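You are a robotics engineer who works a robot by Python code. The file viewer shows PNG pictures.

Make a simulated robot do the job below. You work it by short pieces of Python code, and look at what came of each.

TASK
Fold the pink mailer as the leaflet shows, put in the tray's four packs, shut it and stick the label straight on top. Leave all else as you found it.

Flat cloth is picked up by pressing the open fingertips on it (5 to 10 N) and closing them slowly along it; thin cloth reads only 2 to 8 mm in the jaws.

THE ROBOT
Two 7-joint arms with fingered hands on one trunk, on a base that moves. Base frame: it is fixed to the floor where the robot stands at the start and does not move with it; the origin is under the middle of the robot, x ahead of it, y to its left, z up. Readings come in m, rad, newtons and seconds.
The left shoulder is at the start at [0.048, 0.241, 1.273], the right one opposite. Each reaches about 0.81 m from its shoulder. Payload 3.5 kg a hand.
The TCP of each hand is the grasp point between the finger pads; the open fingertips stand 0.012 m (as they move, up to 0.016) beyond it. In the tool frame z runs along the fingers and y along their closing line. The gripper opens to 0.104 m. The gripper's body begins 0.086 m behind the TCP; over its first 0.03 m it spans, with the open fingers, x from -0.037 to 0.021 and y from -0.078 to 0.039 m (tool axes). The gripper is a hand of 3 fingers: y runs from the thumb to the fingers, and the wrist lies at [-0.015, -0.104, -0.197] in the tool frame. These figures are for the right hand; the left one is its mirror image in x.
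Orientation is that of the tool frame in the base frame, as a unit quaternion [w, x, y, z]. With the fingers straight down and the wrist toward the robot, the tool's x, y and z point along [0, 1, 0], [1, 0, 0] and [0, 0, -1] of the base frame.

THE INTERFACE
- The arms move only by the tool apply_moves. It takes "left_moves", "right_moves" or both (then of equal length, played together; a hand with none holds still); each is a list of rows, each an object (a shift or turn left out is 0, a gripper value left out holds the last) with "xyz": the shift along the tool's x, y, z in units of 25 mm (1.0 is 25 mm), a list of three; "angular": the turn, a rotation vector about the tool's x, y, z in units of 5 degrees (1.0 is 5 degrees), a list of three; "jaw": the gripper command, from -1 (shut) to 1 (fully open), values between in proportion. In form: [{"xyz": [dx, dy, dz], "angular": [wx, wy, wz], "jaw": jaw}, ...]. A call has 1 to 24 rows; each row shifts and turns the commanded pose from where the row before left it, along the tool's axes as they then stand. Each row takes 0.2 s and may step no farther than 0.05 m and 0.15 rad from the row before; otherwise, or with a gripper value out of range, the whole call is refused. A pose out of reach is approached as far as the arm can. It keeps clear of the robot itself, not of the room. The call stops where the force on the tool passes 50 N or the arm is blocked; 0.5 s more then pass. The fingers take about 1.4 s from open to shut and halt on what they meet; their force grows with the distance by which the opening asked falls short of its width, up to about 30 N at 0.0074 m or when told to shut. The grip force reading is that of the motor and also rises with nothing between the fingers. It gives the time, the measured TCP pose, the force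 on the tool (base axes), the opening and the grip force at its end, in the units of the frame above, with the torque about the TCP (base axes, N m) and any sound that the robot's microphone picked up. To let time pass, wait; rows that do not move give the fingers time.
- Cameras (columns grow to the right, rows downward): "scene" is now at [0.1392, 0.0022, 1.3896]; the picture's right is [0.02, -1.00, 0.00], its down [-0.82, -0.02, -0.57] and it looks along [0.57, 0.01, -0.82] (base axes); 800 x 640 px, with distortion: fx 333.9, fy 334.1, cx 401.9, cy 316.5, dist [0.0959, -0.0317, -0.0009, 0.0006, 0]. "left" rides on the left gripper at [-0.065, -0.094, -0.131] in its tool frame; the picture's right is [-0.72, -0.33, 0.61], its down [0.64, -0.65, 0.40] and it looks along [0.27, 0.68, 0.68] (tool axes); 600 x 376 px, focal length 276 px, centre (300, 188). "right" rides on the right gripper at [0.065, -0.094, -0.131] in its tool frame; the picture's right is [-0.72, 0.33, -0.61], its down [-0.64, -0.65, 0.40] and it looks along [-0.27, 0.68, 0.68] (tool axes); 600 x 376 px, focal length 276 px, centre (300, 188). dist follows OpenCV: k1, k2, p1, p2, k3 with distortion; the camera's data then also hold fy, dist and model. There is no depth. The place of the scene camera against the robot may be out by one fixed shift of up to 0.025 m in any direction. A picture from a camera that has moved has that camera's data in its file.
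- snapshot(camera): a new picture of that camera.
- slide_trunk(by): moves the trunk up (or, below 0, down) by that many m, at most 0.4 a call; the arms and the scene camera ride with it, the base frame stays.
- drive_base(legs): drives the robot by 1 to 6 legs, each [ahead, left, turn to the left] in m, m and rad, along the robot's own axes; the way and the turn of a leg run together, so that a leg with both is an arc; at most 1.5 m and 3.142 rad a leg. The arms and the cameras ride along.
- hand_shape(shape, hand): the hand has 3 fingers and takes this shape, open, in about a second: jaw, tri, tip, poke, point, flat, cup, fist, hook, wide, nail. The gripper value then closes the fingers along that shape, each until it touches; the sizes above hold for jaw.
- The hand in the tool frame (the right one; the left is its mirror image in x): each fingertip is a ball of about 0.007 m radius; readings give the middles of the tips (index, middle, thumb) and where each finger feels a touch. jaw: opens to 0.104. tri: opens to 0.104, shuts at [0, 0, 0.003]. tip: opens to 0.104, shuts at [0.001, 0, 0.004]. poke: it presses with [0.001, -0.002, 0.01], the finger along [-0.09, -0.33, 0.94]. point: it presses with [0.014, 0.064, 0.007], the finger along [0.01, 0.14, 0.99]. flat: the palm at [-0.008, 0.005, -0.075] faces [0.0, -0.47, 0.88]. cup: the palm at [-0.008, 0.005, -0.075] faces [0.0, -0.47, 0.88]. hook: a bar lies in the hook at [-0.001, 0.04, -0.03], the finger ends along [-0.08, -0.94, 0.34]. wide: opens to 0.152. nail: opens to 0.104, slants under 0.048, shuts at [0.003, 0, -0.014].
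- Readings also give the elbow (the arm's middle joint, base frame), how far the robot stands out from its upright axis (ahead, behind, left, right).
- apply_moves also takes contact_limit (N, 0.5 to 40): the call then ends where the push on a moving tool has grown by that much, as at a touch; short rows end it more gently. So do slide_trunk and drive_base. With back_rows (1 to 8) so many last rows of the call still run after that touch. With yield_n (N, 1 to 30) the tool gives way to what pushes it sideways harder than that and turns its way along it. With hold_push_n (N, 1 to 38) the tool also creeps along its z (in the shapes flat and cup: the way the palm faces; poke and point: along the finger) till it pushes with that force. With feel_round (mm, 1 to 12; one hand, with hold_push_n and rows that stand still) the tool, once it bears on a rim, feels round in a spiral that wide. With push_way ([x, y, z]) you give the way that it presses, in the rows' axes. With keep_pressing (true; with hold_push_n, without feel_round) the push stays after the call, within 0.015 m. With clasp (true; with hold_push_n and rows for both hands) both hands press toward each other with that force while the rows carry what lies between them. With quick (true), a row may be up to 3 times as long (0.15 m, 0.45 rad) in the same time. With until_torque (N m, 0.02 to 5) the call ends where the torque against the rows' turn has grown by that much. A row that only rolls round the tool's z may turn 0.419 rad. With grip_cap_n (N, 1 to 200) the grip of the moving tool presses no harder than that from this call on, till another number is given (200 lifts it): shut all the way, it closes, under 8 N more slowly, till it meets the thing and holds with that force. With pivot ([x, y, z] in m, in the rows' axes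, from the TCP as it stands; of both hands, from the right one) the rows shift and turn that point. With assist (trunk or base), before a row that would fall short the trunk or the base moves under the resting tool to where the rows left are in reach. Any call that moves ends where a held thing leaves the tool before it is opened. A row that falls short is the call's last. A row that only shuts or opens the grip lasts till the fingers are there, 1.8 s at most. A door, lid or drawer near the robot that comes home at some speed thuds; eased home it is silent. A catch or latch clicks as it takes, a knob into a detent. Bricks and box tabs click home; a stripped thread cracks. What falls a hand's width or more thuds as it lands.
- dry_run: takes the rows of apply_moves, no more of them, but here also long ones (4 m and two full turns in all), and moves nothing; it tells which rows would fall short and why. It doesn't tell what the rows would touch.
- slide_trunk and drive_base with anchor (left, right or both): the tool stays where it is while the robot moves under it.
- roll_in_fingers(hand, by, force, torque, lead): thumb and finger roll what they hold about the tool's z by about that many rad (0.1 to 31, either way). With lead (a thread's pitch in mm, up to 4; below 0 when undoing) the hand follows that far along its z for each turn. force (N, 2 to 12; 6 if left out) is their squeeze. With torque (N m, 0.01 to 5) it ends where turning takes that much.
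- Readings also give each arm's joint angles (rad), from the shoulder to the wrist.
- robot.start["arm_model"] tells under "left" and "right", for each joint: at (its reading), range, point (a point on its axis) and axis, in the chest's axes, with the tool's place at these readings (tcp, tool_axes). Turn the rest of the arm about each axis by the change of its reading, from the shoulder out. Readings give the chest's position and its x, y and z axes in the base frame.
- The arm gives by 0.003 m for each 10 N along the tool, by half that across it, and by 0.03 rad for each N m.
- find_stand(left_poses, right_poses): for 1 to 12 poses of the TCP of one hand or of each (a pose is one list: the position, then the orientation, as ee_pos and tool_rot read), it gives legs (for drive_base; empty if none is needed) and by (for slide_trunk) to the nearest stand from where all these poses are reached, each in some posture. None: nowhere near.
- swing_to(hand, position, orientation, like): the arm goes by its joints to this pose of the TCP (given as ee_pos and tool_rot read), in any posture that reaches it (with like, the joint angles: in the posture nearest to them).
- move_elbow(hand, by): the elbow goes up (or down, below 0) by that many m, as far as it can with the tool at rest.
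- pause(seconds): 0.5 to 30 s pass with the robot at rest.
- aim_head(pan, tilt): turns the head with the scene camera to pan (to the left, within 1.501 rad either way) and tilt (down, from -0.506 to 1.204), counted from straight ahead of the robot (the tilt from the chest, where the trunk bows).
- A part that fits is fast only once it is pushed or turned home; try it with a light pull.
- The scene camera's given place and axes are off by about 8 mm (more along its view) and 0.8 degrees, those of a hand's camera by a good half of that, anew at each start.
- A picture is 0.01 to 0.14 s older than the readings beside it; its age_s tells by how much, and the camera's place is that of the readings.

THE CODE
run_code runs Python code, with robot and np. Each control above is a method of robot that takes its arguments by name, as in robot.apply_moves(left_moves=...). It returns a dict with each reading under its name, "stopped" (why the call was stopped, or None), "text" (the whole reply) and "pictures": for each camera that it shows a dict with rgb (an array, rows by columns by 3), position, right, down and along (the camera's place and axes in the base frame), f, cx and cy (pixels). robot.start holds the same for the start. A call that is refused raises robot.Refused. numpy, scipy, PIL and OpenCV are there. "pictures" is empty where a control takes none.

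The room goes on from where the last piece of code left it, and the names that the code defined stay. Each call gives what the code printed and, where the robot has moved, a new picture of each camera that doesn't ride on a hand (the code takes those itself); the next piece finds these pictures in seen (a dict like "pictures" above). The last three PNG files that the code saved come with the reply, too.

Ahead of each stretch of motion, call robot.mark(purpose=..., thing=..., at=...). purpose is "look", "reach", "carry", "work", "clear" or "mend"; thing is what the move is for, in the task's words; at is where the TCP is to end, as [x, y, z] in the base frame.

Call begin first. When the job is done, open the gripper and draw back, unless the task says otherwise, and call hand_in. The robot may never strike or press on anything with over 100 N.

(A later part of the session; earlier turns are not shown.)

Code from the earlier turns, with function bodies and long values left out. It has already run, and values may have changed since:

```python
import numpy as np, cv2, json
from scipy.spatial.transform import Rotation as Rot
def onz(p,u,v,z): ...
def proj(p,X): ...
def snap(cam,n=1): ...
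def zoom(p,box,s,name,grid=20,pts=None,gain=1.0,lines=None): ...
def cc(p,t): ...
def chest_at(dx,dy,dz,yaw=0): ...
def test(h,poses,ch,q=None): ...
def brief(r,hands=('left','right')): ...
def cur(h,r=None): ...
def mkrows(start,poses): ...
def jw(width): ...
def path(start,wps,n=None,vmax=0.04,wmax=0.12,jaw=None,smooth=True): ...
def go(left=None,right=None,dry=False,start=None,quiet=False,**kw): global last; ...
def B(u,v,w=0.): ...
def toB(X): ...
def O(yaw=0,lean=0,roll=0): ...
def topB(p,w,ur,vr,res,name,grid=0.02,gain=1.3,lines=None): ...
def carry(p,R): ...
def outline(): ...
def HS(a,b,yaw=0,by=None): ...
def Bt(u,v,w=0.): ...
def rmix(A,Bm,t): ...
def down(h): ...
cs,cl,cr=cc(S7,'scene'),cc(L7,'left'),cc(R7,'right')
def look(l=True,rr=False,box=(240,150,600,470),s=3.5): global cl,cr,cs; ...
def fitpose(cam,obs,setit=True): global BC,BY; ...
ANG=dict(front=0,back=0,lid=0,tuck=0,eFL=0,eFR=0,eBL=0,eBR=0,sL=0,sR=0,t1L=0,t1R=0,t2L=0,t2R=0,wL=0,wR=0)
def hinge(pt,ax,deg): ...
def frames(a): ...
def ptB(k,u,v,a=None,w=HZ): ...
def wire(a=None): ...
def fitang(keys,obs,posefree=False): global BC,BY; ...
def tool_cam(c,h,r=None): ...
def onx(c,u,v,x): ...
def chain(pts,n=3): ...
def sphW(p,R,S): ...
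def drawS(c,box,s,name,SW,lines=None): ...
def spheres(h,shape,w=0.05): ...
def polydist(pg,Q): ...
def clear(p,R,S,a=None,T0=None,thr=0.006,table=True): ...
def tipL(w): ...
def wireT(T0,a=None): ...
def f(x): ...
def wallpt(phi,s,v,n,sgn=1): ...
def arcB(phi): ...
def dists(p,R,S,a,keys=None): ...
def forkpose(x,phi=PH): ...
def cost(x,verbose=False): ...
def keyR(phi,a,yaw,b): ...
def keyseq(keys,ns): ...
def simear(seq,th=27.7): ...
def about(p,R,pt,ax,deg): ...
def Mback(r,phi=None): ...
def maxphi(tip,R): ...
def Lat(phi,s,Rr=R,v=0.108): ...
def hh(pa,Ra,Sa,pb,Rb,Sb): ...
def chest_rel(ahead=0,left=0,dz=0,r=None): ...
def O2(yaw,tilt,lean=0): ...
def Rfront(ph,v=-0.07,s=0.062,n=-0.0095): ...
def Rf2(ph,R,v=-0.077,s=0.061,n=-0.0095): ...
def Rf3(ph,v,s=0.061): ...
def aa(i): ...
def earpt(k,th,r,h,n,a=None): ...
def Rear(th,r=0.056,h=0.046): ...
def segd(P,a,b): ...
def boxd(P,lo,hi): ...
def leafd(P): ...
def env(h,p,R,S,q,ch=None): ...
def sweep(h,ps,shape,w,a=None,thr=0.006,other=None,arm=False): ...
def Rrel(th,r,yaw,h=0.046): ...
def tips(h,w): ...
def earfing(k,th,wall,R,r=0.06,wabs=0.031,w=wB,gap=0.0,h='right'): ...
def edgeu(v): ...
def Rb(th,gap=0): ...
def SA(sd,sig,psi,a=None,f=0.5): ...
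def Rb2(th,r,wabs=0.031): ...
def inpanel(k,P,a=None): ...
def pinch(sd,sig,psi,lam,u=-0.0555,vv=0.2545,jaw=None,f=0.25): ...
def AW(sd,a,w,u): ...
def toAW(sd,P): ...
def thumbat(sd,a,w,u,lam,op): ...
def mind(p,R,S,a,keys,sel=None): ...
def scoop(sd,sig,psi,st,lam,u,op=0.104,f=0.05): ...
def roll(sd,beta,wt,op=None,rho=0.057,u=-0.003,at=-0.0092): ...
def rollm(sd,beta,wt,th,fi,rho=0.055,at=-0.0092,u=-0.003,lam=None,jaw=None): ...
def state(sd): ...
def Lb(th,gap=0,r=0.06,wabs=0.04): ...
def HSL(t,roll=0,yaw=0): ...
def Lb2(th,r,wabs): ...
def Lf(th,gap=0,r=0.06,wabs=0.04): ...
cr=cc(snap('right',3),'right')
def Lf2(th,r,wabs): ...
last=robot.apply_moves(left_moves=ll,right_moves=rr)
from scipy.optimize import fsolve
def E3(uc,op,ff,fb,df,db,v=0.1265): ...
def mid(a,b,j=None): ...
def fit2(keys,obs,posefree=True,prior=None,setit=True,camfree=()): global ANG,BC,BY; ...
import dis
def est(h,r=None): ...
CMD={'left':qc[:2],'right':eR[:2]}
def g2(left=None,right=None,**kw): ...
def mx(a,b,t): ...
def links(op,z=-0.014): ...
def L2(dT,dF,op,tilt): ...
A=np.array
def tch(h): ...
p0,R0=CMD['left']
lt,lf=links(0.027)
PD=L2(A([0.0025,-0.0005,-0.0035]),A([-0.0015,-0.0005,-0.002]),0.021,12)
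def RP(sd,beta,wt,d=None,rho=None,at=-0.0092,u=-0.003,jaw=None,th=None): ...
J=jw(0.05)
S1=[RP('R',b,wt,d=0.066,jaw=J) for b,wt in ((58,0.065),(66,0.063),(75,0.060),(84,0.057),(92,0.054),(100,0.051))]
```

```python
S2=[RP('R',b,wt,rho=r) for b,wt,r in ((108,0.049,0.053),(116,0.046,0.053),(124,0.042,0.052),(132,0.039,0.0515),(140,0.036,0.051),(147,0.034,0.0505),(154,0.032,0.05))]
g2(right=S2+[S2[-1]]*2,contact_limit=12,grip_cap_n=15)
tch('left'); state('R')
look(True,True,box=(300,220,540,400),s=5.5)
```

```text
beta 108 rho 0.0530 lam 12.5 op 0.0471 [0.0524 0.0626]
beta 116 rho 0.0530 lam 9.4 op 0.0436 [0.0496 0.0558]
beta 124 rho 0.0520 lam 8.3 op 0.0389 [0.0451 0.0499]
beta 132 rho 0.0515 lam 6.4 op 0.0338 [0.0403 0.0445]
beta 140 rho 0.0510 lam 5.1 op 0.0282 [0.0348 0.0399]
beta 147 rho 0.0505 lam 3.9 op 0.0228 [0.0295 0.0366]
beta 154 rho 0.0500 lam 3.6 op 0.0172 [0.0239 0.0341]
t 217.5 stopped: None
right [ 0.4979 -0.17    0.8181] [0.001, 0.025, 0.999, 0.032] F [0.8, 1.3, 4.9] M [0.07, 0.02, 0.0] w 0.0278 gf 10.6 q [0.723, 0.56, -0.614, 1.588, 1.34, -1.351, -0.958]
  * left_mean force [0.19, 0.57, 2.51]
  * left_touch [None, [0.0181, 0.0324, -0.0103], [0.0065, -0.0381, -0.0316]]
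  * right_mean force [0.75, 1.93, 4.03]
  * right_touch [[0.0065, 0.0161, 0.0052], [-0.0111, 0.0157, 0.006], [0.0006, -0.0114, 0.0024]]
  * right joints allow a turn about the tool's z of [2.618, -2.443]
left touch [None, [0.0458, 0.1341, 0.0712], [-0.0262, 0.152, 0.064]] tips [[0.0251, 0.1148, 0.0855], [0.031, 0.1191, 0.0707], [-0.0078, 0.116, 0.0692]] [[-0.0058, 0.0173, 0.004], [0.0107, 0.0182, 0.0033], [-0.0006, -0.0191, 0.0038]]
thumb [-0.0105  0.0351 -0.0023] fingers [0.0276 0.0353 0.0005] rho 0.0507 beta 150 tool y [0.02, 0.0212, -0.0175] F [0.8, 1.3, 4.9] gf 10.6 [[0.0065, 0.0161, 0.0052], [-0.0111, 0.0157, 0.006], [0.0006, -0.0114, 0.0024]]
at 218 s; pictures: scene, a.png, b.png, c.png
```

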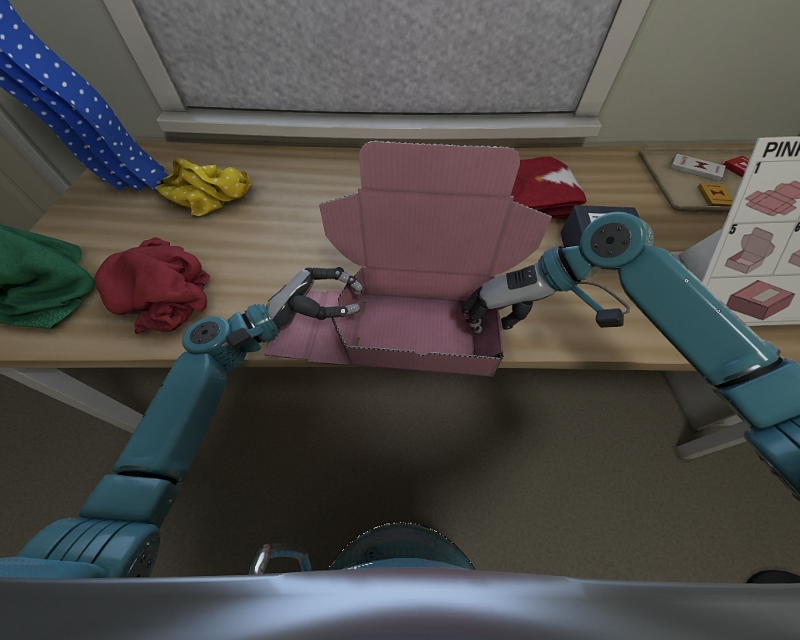

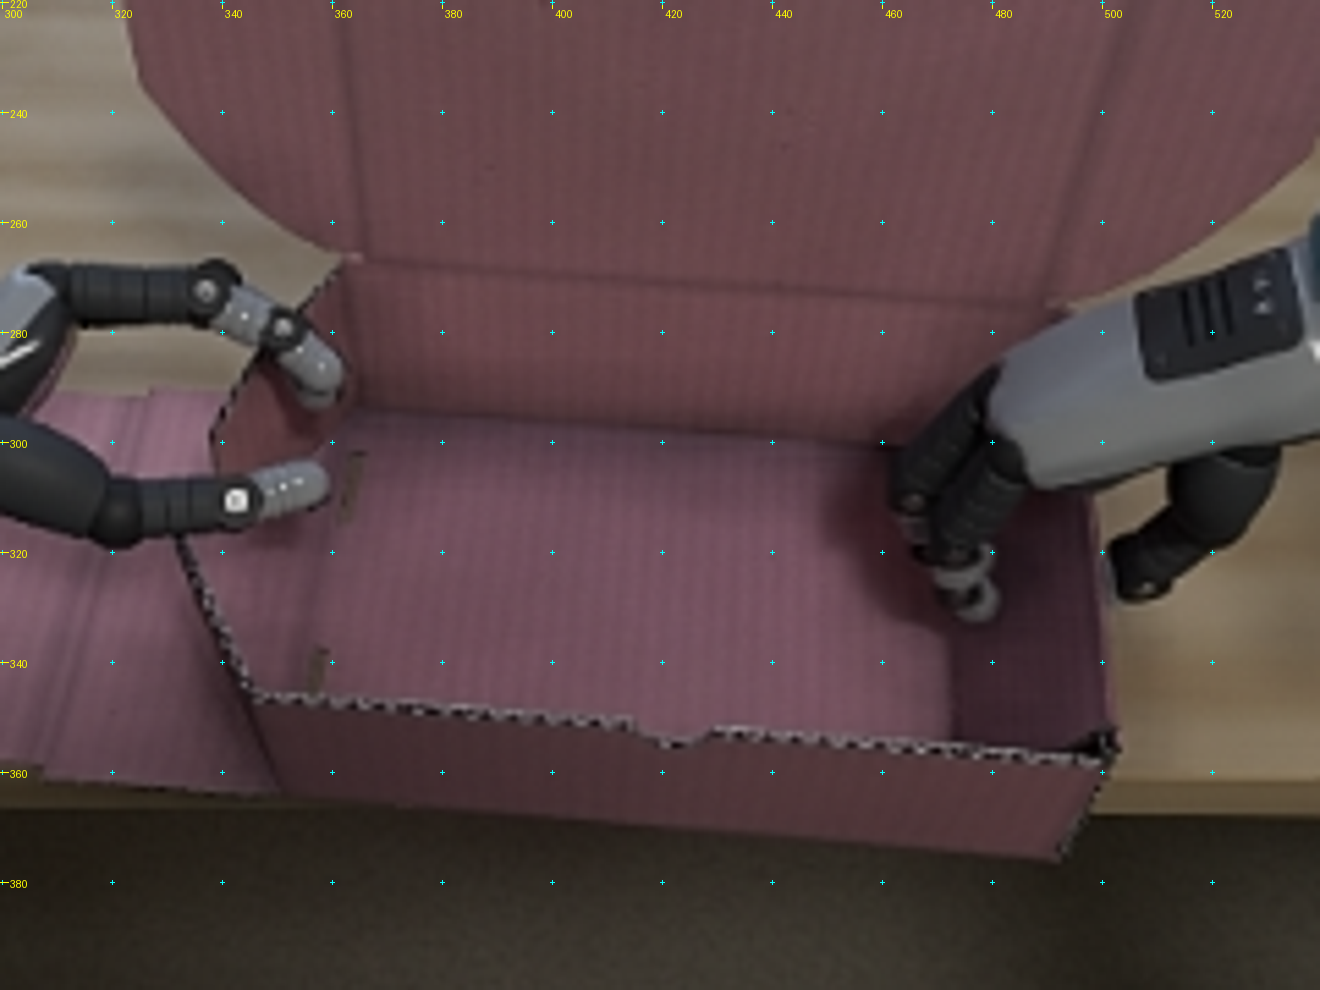

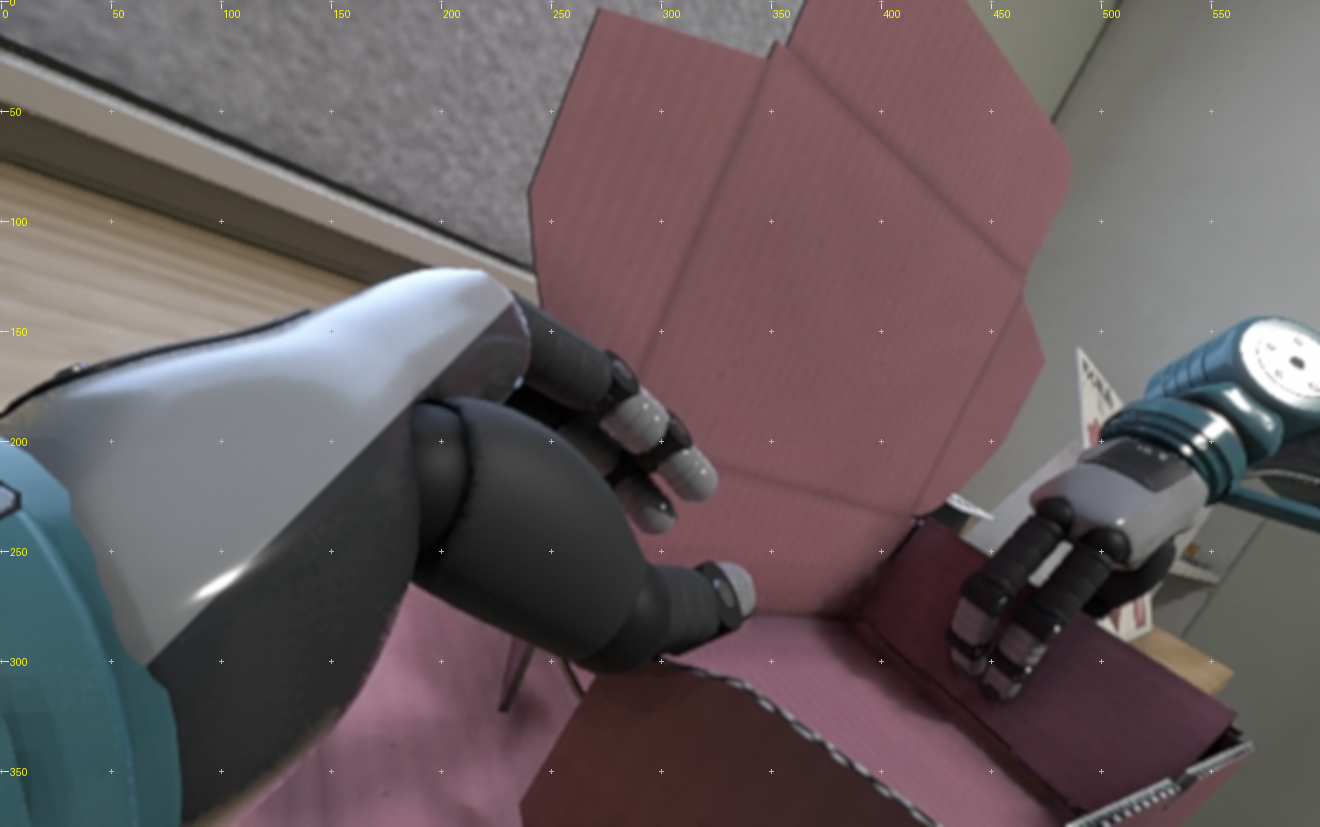

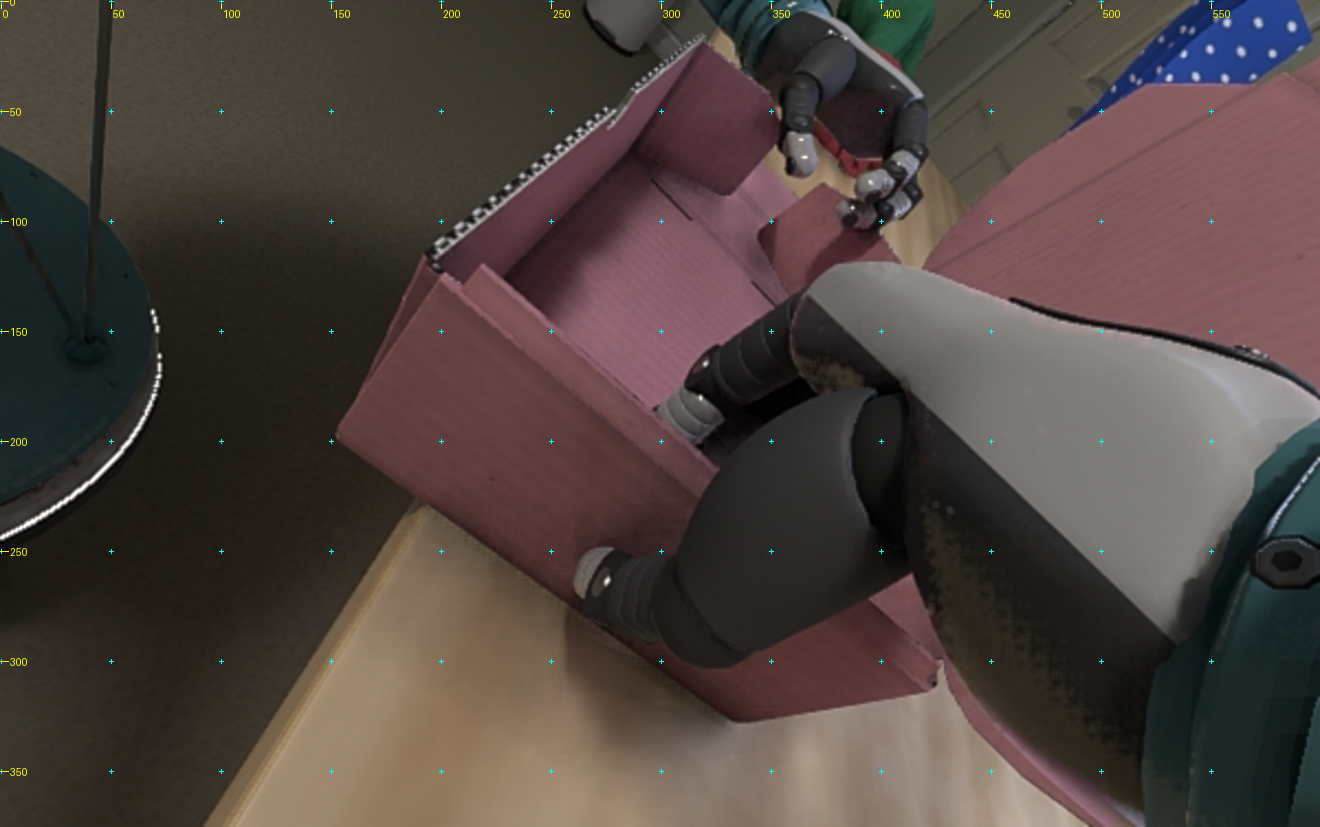

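```python
zoom(cl,(370,220,600,376),5.8,'a.png',grid=10,gain=3.0)
zoom(cr,(140,90,350,260),6,'b.png',grid=10,gain=1.8)
zoom(cs,(440,260,540,385),9,'c.png',grid=10,gain=2.0)
```

```text
at 218 s; pictures: a.png, b.png, c.png
```

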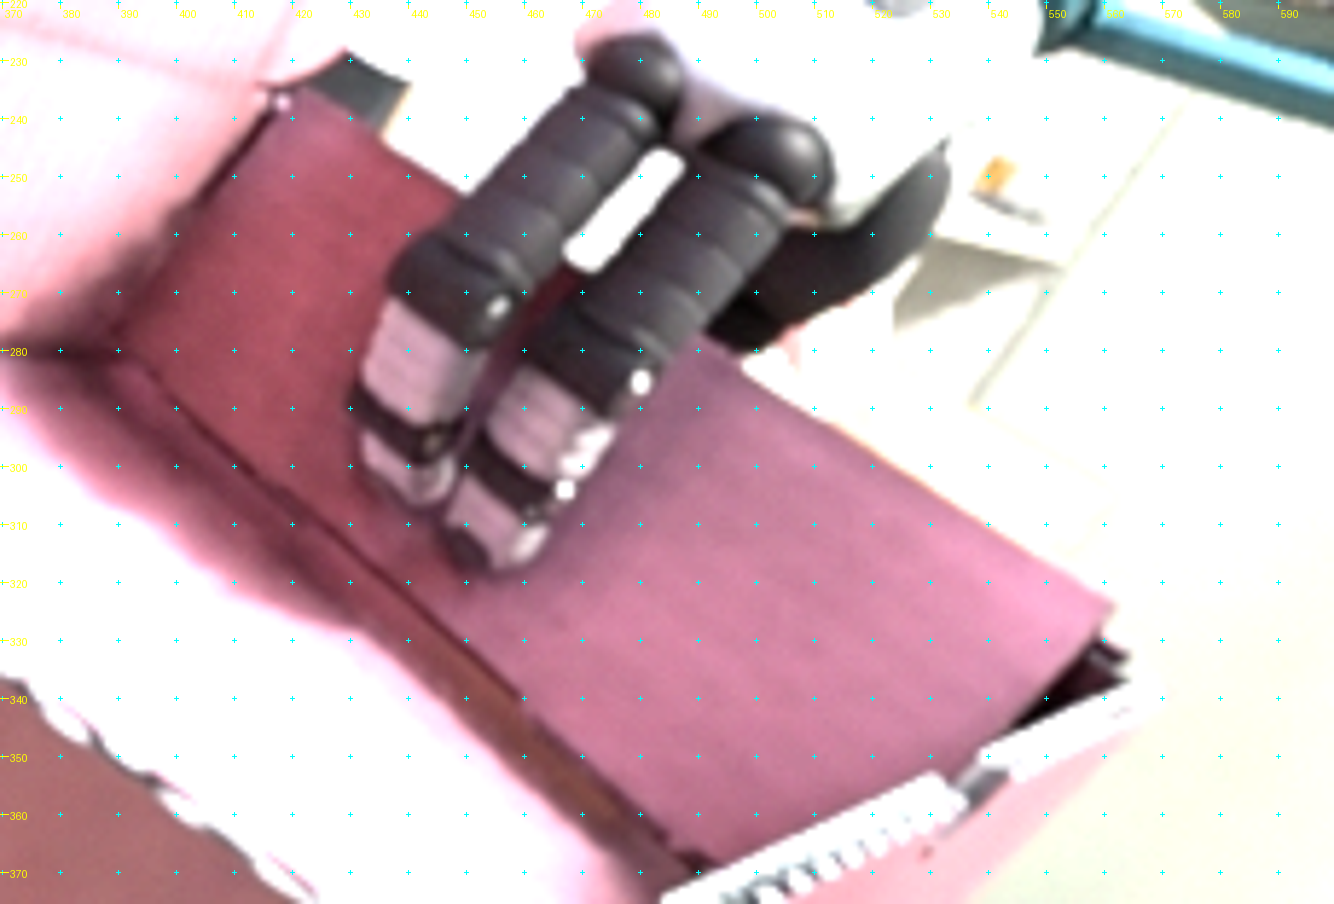

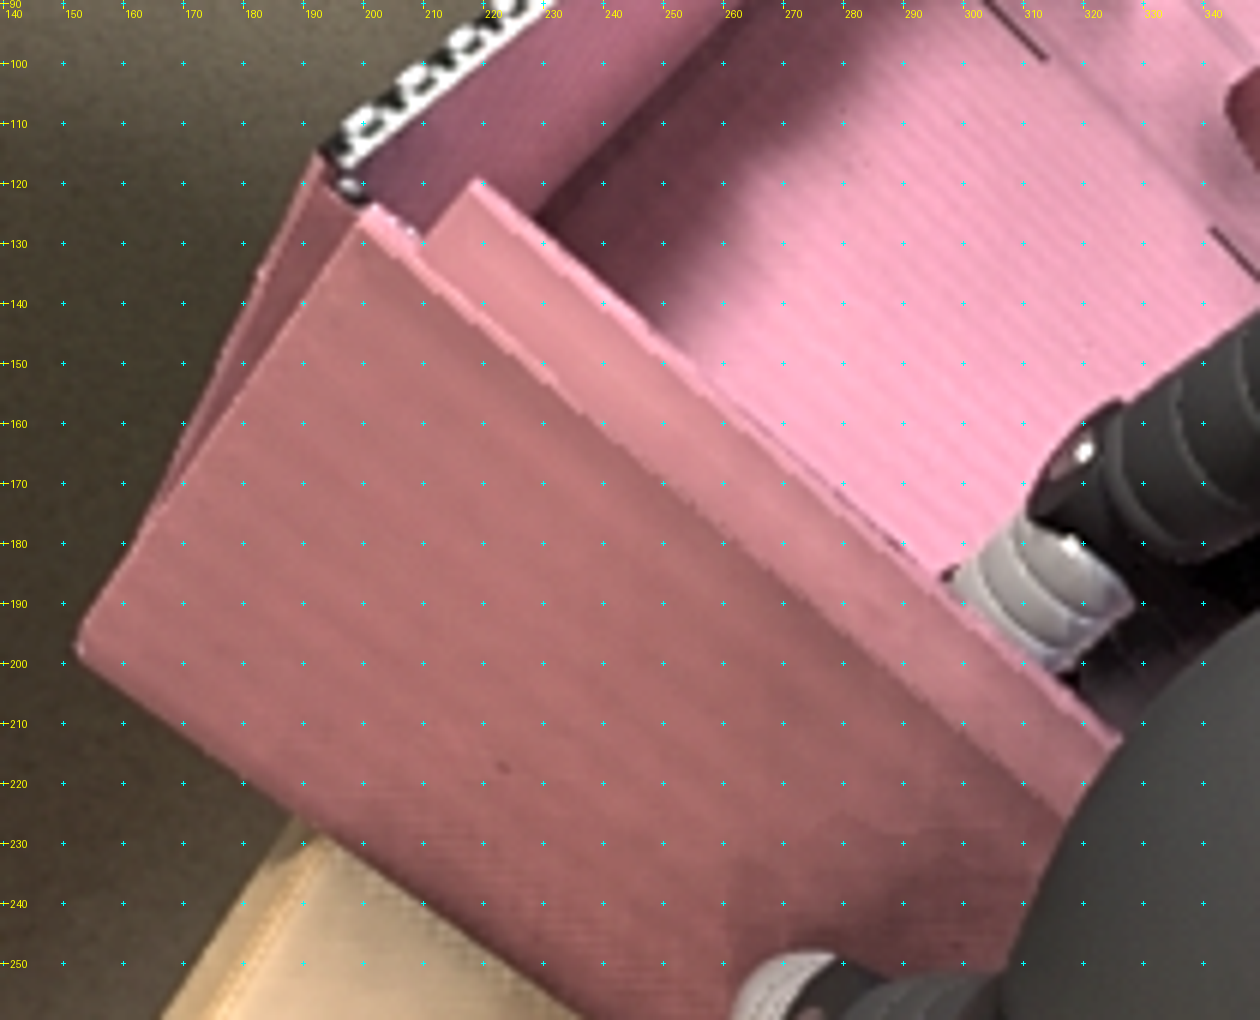

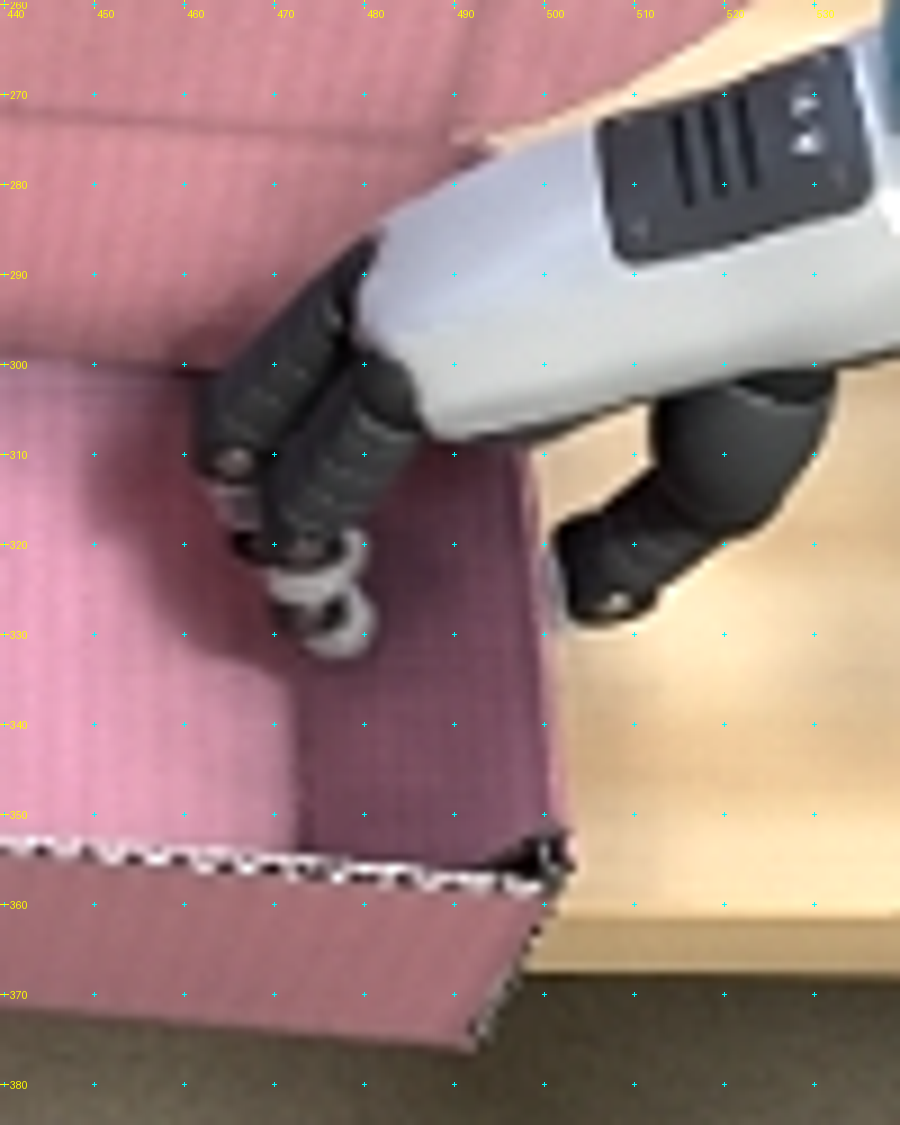

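```python
P3=thumbat('R',-0.0088,0.031,-0.003,1.0,0.009); P3=[P3[0],P3[1],-1]
c0=[CMD['right'][0],CMD['right'][1],-1]
print(toAW('R',P3[0]),toAW('R',c0[0]))
g2(right=[mx(c0,P3,t) for t in (0.2,0.4,0.6,0.8,1.0,1.0,1.0,1.0)],grip_cap_n=28)
tch('left'); state('R'); print(last['text'][-600:])
cs=snap('scene');cl=snap('left');cr=snap('right')
zoom(cl,(370,220,600,376),5.8,'a.png',grid=10,gain=3.0)
zoom(cr,(140,70,370,260),5.5,'b.png',grid=10,gain=1.8)
zoom(cs,(320,240,540,390),6,'c.png',grid=10,gain=1.6)
```

```text
[ 0.0036  0.0342 -0.003 ] [ 0.0072  0.036  -0.003 ]
t 220.6 stopped: None
right [ 0.4981 -0.1737  0.8143] [0.001, 0.026, 1.0, 0.008] F [-0.5, -2.0, 1.8] M [-0.04, 0.01, 0.01] w 0.0183 gf 28.3 q [0.735, 0.56, -0.637, 1.595, 1.302, -1.365, -0.929]
  * left_mean force [0.29, 0.03, 1.89]
  * left_touch [None, None, [0.0051, -0.0386, -0.0323]]
  * right_mean force [0.11, -1.69, 1.43]
  * right_touch [[0.0062, 0.0111, 0.0037], [-0.011, 0.0114, 0.0037], [0.0003, -0.0052, 0.0011]]
  * right joints allow a turn about the tool's z of [2.618, -2.443]
left touch [None, None, [-0.027, 0.1523, 0.0649]] tips [[0.0254, 0.1147, 0.085], [0.0301, 0.1188, 0.0711], [-0.0061, 0.1166, 0.0698]] [[-0.0058, 0.0173, 0.004], [0.0094, 0.0174, 0.0033], [-0.001, -0.0173, 0.003]]
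thumb [-0.0068  0.0325 -0.0019] fingers [0.0185 0.031  0.001 ] rho 0.0508 beta 161 tool y [0.0146, 0.016, -0.01] F [-0.5, -2.0, 1.8] gf 28.3 [[0.0062, 0.0111, 0.0037], [-0.011, 0.0114, 0.0037], [0.0003, -0.0052, 0.0011]]
016, 0.0036], [0.0004, -0.01, 0.0016]]
right_touch: [[0.0062, 0.0111, 0.0037], [-0.011, 0.0114, 0.0037], [0.0003, -0.0052, 0.0011]]
right_joint angles: [0.735, 0.56, -0.637, 1.595, 1.302, -1.365, -0.929]
right_elbow: [0.2647, -0.4206, 0.9751]
right joints allow a turn about the tool's z of: [2.618, -2.443]
trunk travel left (down, up): [-0.278, 0.476]
robot x, y, heading: [0.0137, -0.0431, 0.038]
stands out: [0.571, 0.24, 0.358, 0.464]
chest position: [0.066, -0.039, 1.1828]
chest axes: [[0.9887, 0.0352, -0.1456], [-0.0356, 0.9994, 0.0001], [0.1455, 0.0051, 0.9893]]
head pan, tilt: [0.0, 0.96]
at 221 s; pictures: scene, a.png, b.png, c.png
```

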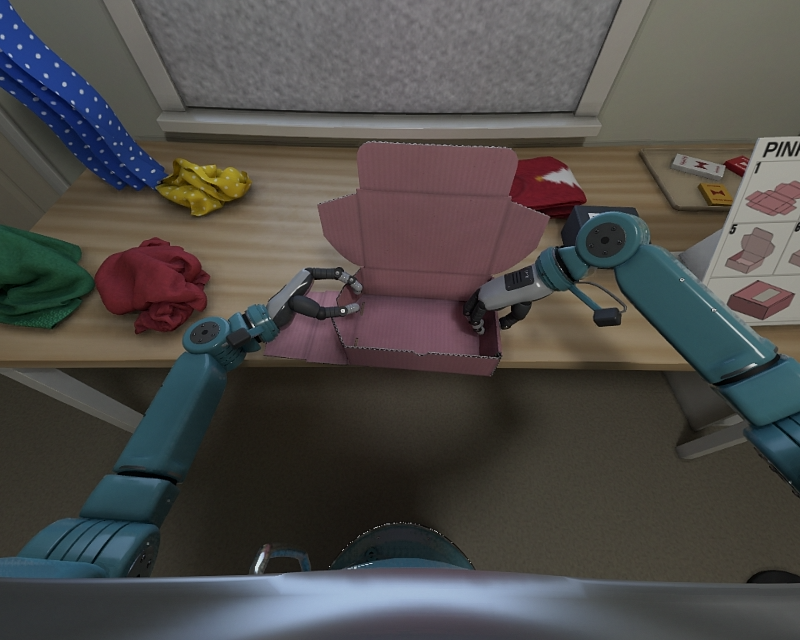

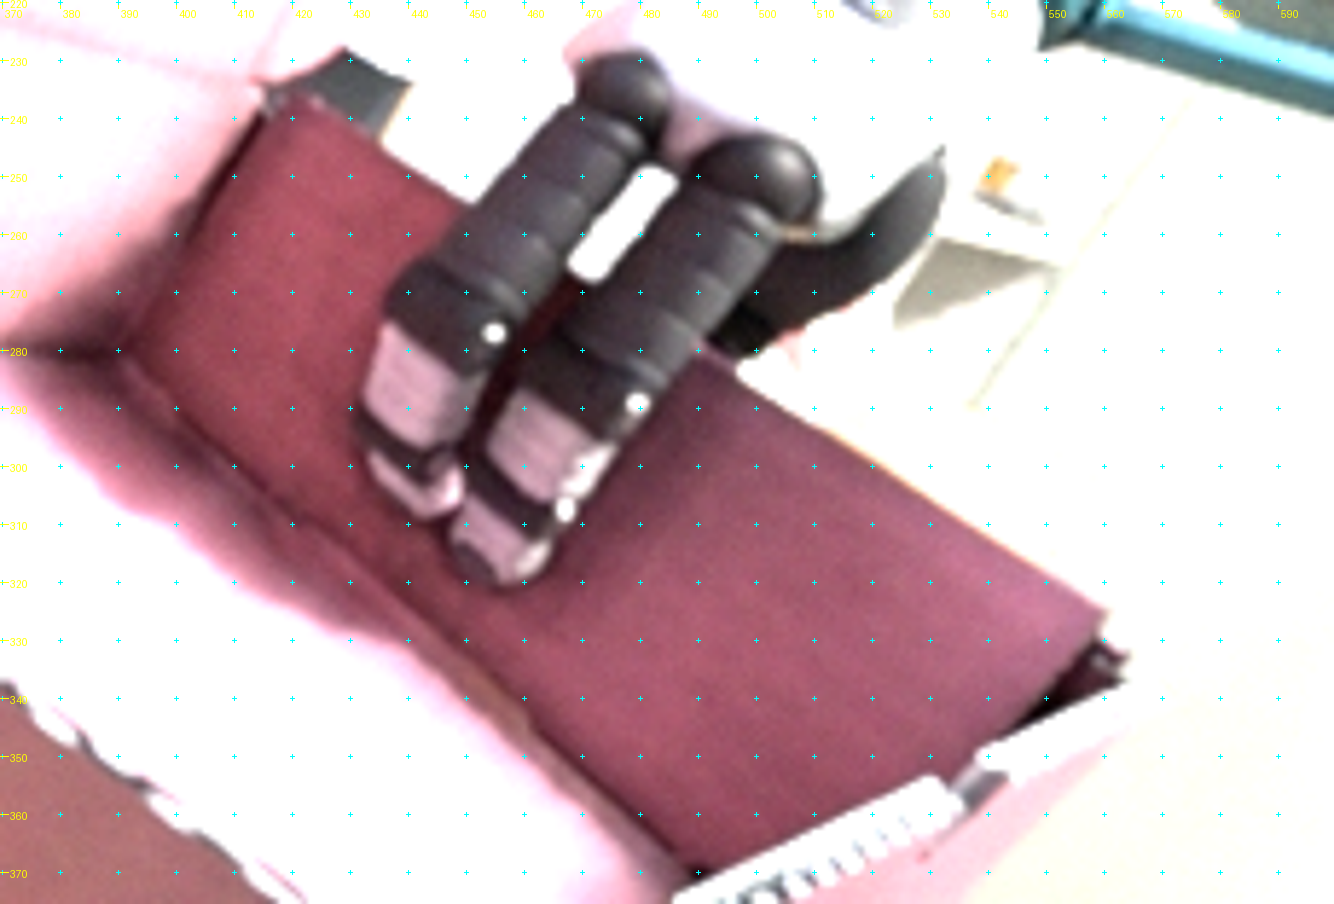

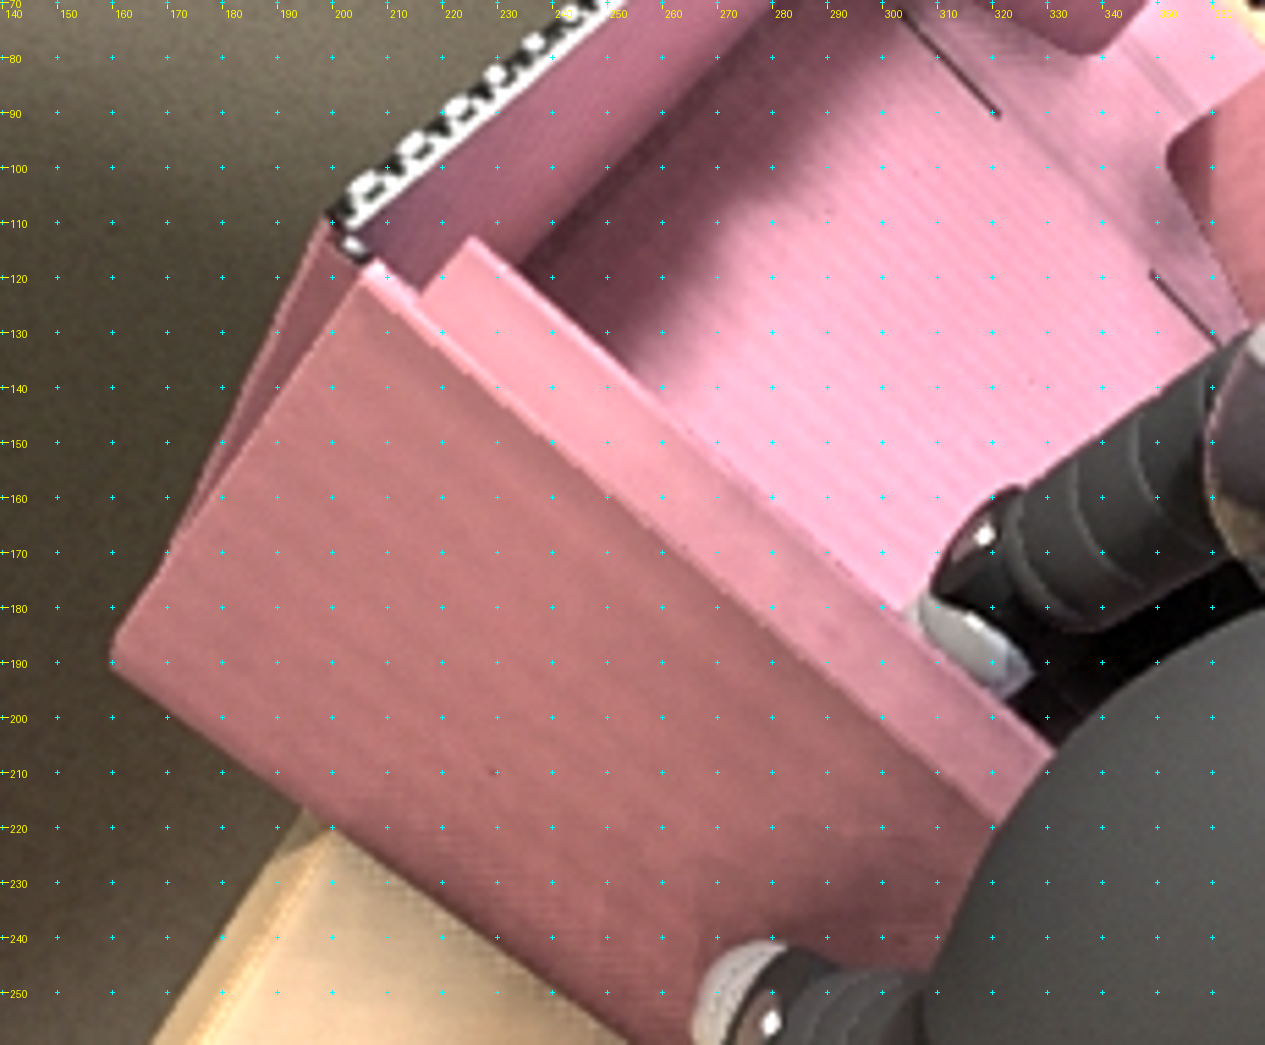

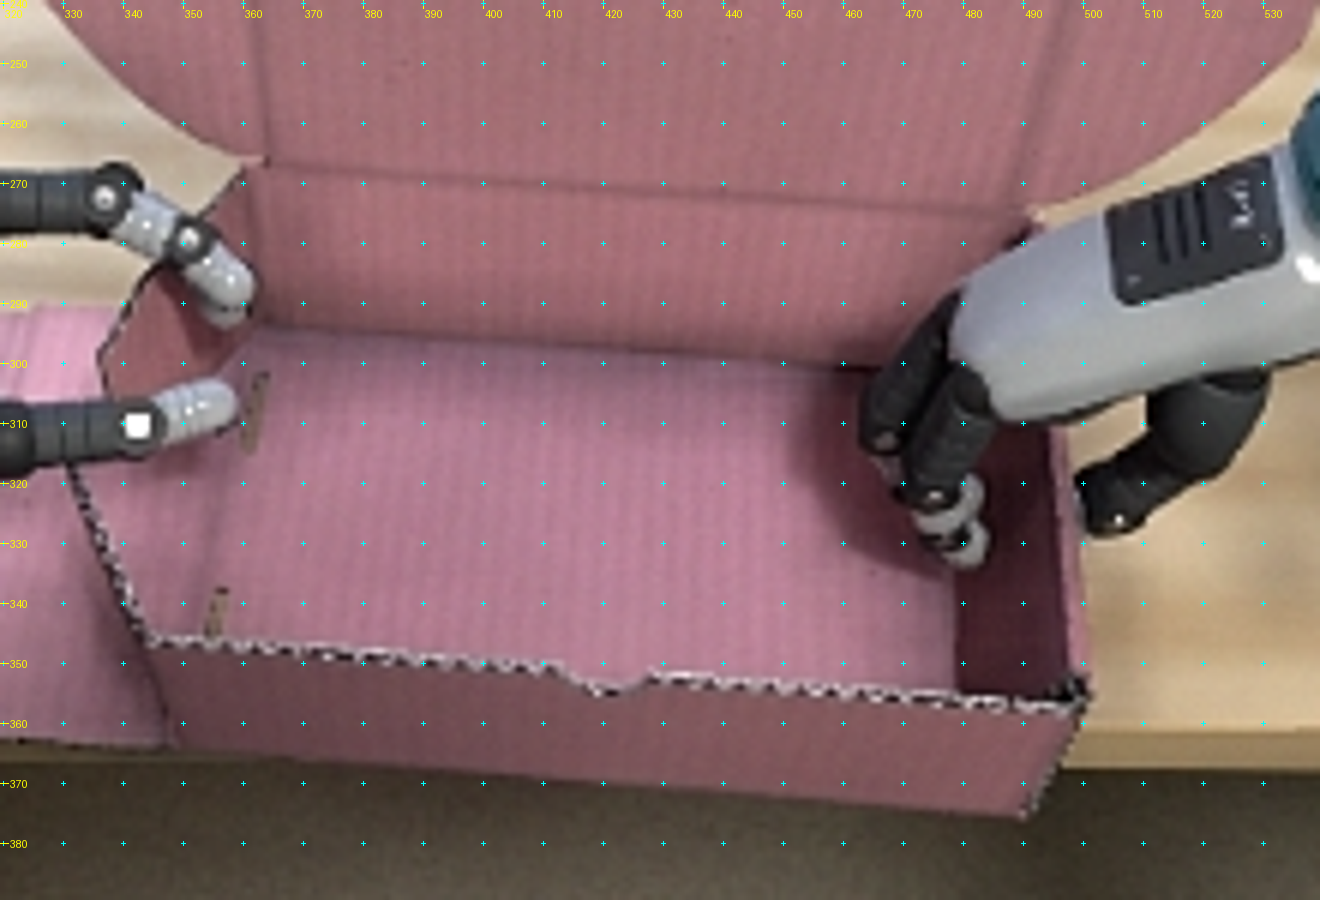

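```python
obs=[(cs,'front',-0.1525,0.1193,343.8,346.3),(cs,'front',-0.1525,-0.1193,499,357),(cs,'floor',-0.08,-0.123,490.3,375.5),(cs,'floor',-0.08,0.121,348.5,364),
(cs,'back',0.1505,0.1193,360.5,266.5),(cs,'floor',0.0787,0.1193,363,294),(cs,'sR',-0.08,-0.1955,501,354),
(cr,'floor',-0.08,-0.123,160,189),(cr,'front',-0.1525,-0.1193,200.5,108),(cr,'sR',-0.08,-0.1955,207,118)]
fit2(['front','back','sR'],obs)
for t1 in (20,35,50,65,80):
    a=dict(ANG,t1R=t1,t2R=169-t1)
    q=[np.ravel(proj(cr,B(*ptB('t1R',-0.077,v,a,0.0)))) for v in (-0.1955,-0.2025)]
    d=q[1]-q[0]; print(t1,q[0].round(1),q[1].round(1),d.round(1),(d/np.linalg.norm(d)).round(2),'hinge',np.round(toAW('R',B(*ptB('t2R',0,-0.2025,a,0.0015))),4),'tab',np.round(toAW('R',B(*ptB('t2R',0,-0.276,a,0.0015))),4))
# bottom edge of inner wall seen from left camera, cut with plane a=0.0185
def ray(cam,x,y):
    P=np.array(onz(cam,x,y,0.7)); o=np.array(cam['position']); return o,(P-o)/np.linalg.norm(P-o)
for nm,(x,y) in dict(gap=(445,331.5),gap2=(432,321),ftab=(475,358),btab=(410,300.5),corner=(390,281),floorback=(375,280)).items():
    o,d=ray(cl,x,y); o_=np.array(toAW('R',o)); d_=np.array(toAW('R',o+d))-o_
    print(nm,(o_+d_*(0.0185-o_[0])/d_[0]).round(4),(o_+d_*(0.003-o_[1])/d_[1]).round(4))
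```

```text
{'front': np.float64(85.3), 'back': np.float64(86.7), 'sR': np.float64(90.7)} [ 0.5071 -0.0617  0.78  ] -4.76 res [-1.3  1.4  4.   8.   3.7  7.4 -0.   2.6  2.7  0.8  3.3  0.4  3.9  8.3  0.6  1.7  5.4 -2.7  3.5  1.3]
20 [215.  124.9] [225.  113.1] [ 10.  -11.9] [ 0.64 -0.77] hinge [0.0039 0.0811 0.    ] tab [ 0.017   0.0088 -0.    ]
35 [215.8 124. ] [226.9 111.7] [ 11.2 -12.4] [ 0.67 -0.74] hinge [ 0.0055  0.0803 -0.    ] tab [0.0186 0.0079 0.    ]
50 [216.6 123.1] [228.1 111.2] [ 11.5 -11.9] [ 0.69 -0.72] hinge [ 0.0069  0.079  -0.    ] tab [0.0199 0.0067 0.    ]
65 [217.5 122.3] [228.5 111.6] [ 11.  -10.7] [ 0.72 -0.7 ] hinge [0.0078 0.0775 0.    ] tab [0.0209 0.0051 0.    ]
80 [218.3 121.5] [228.1 112.8] [ 9.8 -8.7] [ 0.75 -0.67] hinge [0.0083 0.0757 0.    ] tab [ 0.0214  0.0034 -0.    ]
Traceback (most recent call last):
  File "code4", line 14, in onz
    o,d=ray(p,u,v); return o+d*(z-o[2])/d[2]
        ~~~^^^^^^^
  File "code151", line 12, in ray
    P=np.array(onz(cam,x,y,0.7)); o=np.array(cam['position']); return o,(P-o)/np.linalg.norm(P-o)
               ~~~^^^^^^^^^^^^^
  File "code4", line 14, in onz
    o,d=ray(p,u,v); return o+d*(z-o[2])/d[2]
        ~~~^^^^^^^
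  File "code151", line 12, in ray
    P=np.array(onz(cam,x,y,0.7)); o=np.array(cam['position']); return o,(P-o)/np.linalg.norm(P-o)
               ~~~^^^^^^^^^^^^^
RecursionError: maximum recursion depth exceeded
at 221 s; pictures: none, as the robot has not moved
```

```python
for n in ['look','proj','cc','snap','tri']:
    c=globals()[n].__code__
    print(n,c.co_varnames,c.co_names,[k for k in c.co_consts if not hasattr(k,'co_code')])
print({k:(v if k!='rgb' else v.shape) for k,v in cs.items()})
dis.dis(look)
```

```text
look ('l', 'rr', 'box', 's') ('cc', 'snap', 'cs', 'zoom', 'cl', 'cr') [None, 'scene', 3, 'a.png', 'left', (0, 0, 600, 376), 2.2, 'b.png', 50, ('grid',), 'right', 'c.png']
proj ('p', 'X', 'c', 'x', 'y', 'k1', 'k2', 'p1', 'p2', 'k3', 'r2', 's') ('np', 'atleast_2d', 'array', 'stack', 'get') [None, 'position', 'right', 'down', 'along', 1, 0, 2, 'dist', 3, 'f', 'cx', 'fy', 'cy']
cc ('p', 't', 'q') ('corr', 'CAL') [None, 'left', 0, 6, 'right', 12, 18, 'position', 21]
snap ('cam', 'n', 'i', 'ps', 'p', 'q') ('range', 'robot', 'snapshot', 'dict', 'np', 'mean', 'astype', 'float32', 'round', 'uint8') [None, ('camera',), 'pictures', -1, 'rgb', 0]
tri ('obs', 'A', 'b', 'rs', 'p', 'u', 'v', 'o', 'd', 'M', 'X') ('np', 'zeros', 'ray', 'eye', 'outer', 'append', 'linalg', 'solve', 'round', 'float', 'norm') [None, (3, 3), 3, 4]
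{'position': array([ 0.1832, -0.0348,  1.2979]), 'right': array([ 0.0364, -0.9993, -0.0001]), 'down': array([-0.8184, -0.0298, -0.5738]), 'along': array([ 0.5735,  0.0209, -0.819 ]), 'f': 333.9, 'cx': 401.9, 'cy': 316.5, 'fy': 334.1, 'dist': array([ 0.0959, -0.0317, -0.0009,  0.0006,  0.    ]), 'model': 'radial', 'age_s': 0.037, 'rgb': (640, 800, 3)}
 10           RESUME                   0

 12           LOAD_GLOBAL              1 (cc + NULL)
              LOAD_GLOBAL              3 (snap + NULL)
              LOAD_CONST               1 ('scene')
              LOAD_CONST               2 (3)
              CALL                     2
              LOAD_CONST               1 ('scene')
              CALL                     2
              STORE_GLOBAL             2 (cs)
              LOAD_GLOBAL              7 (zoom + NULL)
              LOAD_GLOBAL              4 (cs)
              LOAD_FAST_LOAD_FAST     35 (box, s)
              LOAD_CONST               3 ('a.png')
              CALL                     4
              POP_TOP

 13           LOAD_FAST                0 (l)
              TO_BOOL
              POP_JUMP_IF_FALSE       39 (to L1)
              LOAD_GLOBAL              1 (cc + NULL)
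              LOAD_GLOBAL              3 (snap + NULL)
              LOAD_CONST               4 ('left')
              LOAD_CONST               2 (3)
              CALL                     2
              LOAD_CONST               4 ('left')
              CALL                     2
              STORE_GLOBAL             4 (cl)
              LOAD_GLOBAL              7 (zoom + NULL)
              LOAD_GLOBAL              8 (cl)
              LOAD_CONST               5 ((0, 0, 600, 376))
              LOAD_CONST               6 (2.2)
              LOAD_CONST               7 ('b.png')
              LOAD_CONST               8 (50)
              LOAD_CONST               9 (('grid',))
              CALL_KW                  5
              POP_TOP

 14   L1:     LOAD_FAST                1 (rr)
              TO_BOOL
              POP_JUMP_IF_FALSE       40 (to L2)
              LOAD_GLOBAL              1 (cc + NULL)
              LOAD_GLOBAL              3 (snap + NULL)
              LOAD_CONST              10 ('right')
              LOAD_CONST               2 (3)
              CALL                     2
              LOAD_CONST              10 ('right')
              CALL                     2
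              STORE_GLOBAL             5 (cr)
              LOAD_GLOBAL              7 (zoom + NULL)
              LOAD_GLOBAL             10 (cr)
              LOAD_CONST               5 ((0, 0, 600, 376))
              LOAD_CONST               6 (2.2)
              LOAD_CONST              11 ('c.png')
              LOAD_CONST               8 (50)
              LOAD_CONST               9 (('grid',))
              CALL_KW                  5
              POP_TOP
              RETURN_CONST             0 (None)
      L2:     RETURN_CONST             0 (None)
at 221 s; pictures: none, as the robot has not moved
```

```python
import cv2
def ray(p,u,v):
    K=np.array([[p['f'],0,p['cx']],[0,p.get('fy',p['f']),p['cy']],[0,0,1.]])
    D=np.array(p['dist'],float) if p.get('dist') is not None else np.zeros(5)
    x,y=cv2.undistortPoints(np.array([[[u,v]]],float),K,D).ravel()
    d=np.array(p['along'])+x*np.array(p['right'])+y*np.array(p['down'])
    return np.array(p['position'],float),d/np.linalg.norm(d)
cs=cc(cs,'scene');cl=cc(cl,'left');cr=cc(cr,'right')
print(proj(cs,onz(cs,700,500,0.78)),proj(cl,onz(cl,500,300,0.78)))
def shots(l=True,r=True):
    global cs,cl,cr
    cs=cc(snap('scene',3),'scene')
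    if l: cl=cc(snap('left',3),'left')
    if r: cr=cc(snap('right',3),'right')
obs=[(cs,'front',-0.1525,0.1193,343.8,346.3),(cs,'front',-0.1525,-0.1193,499,357),(cs,'floor',-0.08,-0.123,490.3,375.5),(cs,'floor',-0.08,0.121,348.5,364),
(cs,'back',0.1505,0.1193,360.5,266.5),(cs,'floor',0.0787,0.1193,363,294),(cs,'sR',-0.08,-0.1955,501,354),
(cr,'floor',-0.08,-0.123,160,189),(cr,'front',-0.1525,-0.1193,200.5,108),(cr,'sR',-0.08,-0.1955,207,118)]
fit2(['front','back','sR'],obs)
for t1 in (5,20,35,50,65,80):
    a=dict(ANG,t1R=t1,t2R=169-t1)
    q=[np.ravel(proj(cr,B(*ptB('t1R',-0.077,v,a,0.0)))) for v in (-0.1955,-0.2025)]
    d=q[1]-q[0]; print(t1,q[0].round(1),q[1].round(1),d.round(1),'hinge',np.round(toAW('R',B(*ptB('t2R',0,-0.2025,a,0.0015))),4),'tab',np.round(toAW('R',B(*ptB('t2R',0,-0.276,a,0.0015))),4))
for nm,(x,y) in dict(gap=(445,331.5),gap2=(432,321),ftab=(475,358),btab=(410,300.5),corner=(390,281),floorback=(375,280)).items():
    o,d=ray(cl,x,y); o_=np.array(toAW('R',o)); d_=np.array(toAW('R',o+d))-o_
    print(nm,(o_+d_*(0.0185-o_[0])/d_[0]).round(4),(o_+d_*(0.003-o_[1])/d_[1]).round(4))
state('R')
```

```text
[[699.9658 499.9587]] [[499.9941 299.9893]]
{'front': np.float64(85.4), 'back': np.float64(85.3), 'sR': np.float64(92.2)} [ 0.5036 -0.0522  0.78  ] -2.32 res [-0.2 -0.3  0.2  1.2  0.1  0.7  0.3  0.7 -0.1 -0.   0.3 -0.3 -1.3  1.6 -0.3 -0.7  0.2  0.2  0.4  1.2]
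5 [211.3 125.2] [218.7 115.2] [  7.5 -10. ] hinge [ 0.0041  0.0815 -0.    ] tab [ 0.0154  0.0088 -0.    ]
20 [211.9 124.4] [221.  113.1] [  9.1 -11.3] hinge [0.0059 0.081  0.    ] tab [0.0172 0.0084 0.    ]
35 [212.6 123.5] [222.6 111.7] [ 10.  -11.8] hinge [0.0074 0.0801 0.    ] tab [ 0.0187  0.0075 -0.    ]
50 [213.4 122.7] [223.6 111.2] [ 10.3 -11.5] hinge [ 0.0087  0.0788 -0.    ] tab [0.02   0.0062 0.    ]
65 [214.1 121.8] [223.9 111.5] [  9.8 -10.3] hinge [ 0.0097  0.0772 -0.    ] tab [ 0.021   0.0046 -0.    ]
80 [214.8 121.1] [223.4 112.6] [ 8.6 -8.5] hinge [0.0101 0.0755 0.    ] tab [0.0215 0.0029 0.    ]
gap [ 0.0185  0.0069 -0.0095] [ 0.0078  0.003  -0.0067]
gap2 [0.0185 0.0059 0.0064] [0.0106 0.003  0.0089]
ftab [ 0.0185  0.0071 -0.0428] [ 0.0074  0.003  -0.0409]
btab [0.0185 0.0068 0.0381] [0.0083 0.003  0.0422]
corner [0.0185 0.0085 0.0722] [0.0033 0.003  0.0798]
floorback [ 0.0185 -0.005   0.091 ] [0.0382 0.003  0.0801]
thumb [-0.0086  0.0325 -0.0011] fingers [0.0167 0.031  0.002 ] rho 0.0502 beta 163 tool y [0.0146, 0.016, -0.01] F [-0.5, -2.0, 1.8] gf 28.3 [[0.0062, 0.0111, 0.0037], [-0.011, 0.0114, 0.0037], [0.0003, -0.0052, 0.0011]]
at 221 s; pictures: none, as the robot has not moved
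```

```python
pR,RR=CMD['right']
thc=toB(cur('right')[0]+cur('right')[1]@A(last['right_touch'][2]))
P4=about(pR,RR,thc,[1,0,0],13); P4=[P4[0]+A([0,-0.001,0]),P4[1],-1]
print(toAW('R',P4[0]),[np.round(toAW('R',P4[0]+P4[1]@A(t)),4) for t in last['right_fingertips']])
c0=[pR,RR,-1]
g2(right=[mx(c0,P4,t) for t in (0.25,0.5,0.75,1.0,1.0,1.0,1.0)],grip_cap_n=200)
state('R'); print([l for l in last['text'].split('\n') if 'sound' in l.lower() or 'click' in l.lower()])
shots()
zoom(cl,(370,220,600,376),5.8,'a.png',grid=10,gain=3.0)
zoom(cr,(100,90,370,290),5,'b.png',grid=10,gain=1.8)
zoom(cs,(320,240,540,390),6,'c.png',grid=10,gain=1.6)
```

```text
[ 0.0005  0.0355 -0.0021] [array([ 0.0156,  0.0356, -0.0079]), array([0.0168, 0.0358, 0.009 ]), array([-0.0088,  0.0315, -0.0025])]
t 223.3 stopped: None
right [ 0.4957 -0.1746  0.8168] [0.003, 0.026, 0.993, 0.118] F [-0.6, 0.7, 0.0] M [-0.19, 0.01, 0.03] w 0.0188 gf 29.8 q [0.637, 0.579, -0.513, 1.543, 1.503, -1.299, -1.122]
  * left_mean force [0.33, -0.14, 0.99]
  * left_touch [None, None, [0.0064, -0.0384, -0.0331]]
  * right_mean force [-0.29, 0.13, -0.24]
  * right_touch [[0.0013, 0.0113, 0.0021], [-0.0103, 0.0108, 0.0022], [-0.0004, -0.0029, 0.0016]]
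  * right joints allow a turn about the tool's z of [2.618, -2.269]
thumb [-0.0074  0.0357 -0.0024] fingers [0.016  0.0373 0.0023] rho 0.0440 beta 161 tool y [0.0147, 0.016, -0.0078] F [-0.6, 0.7, 0.0] gf 29.8 [[0.0013, 0.0113, 0.0021], [-0.0103, 0.0108, 0.0022], [-0.0004, -0.0029, 0.0016]]
[]
at 223 s; pictures: scene, a.png, b.png, c.png
```

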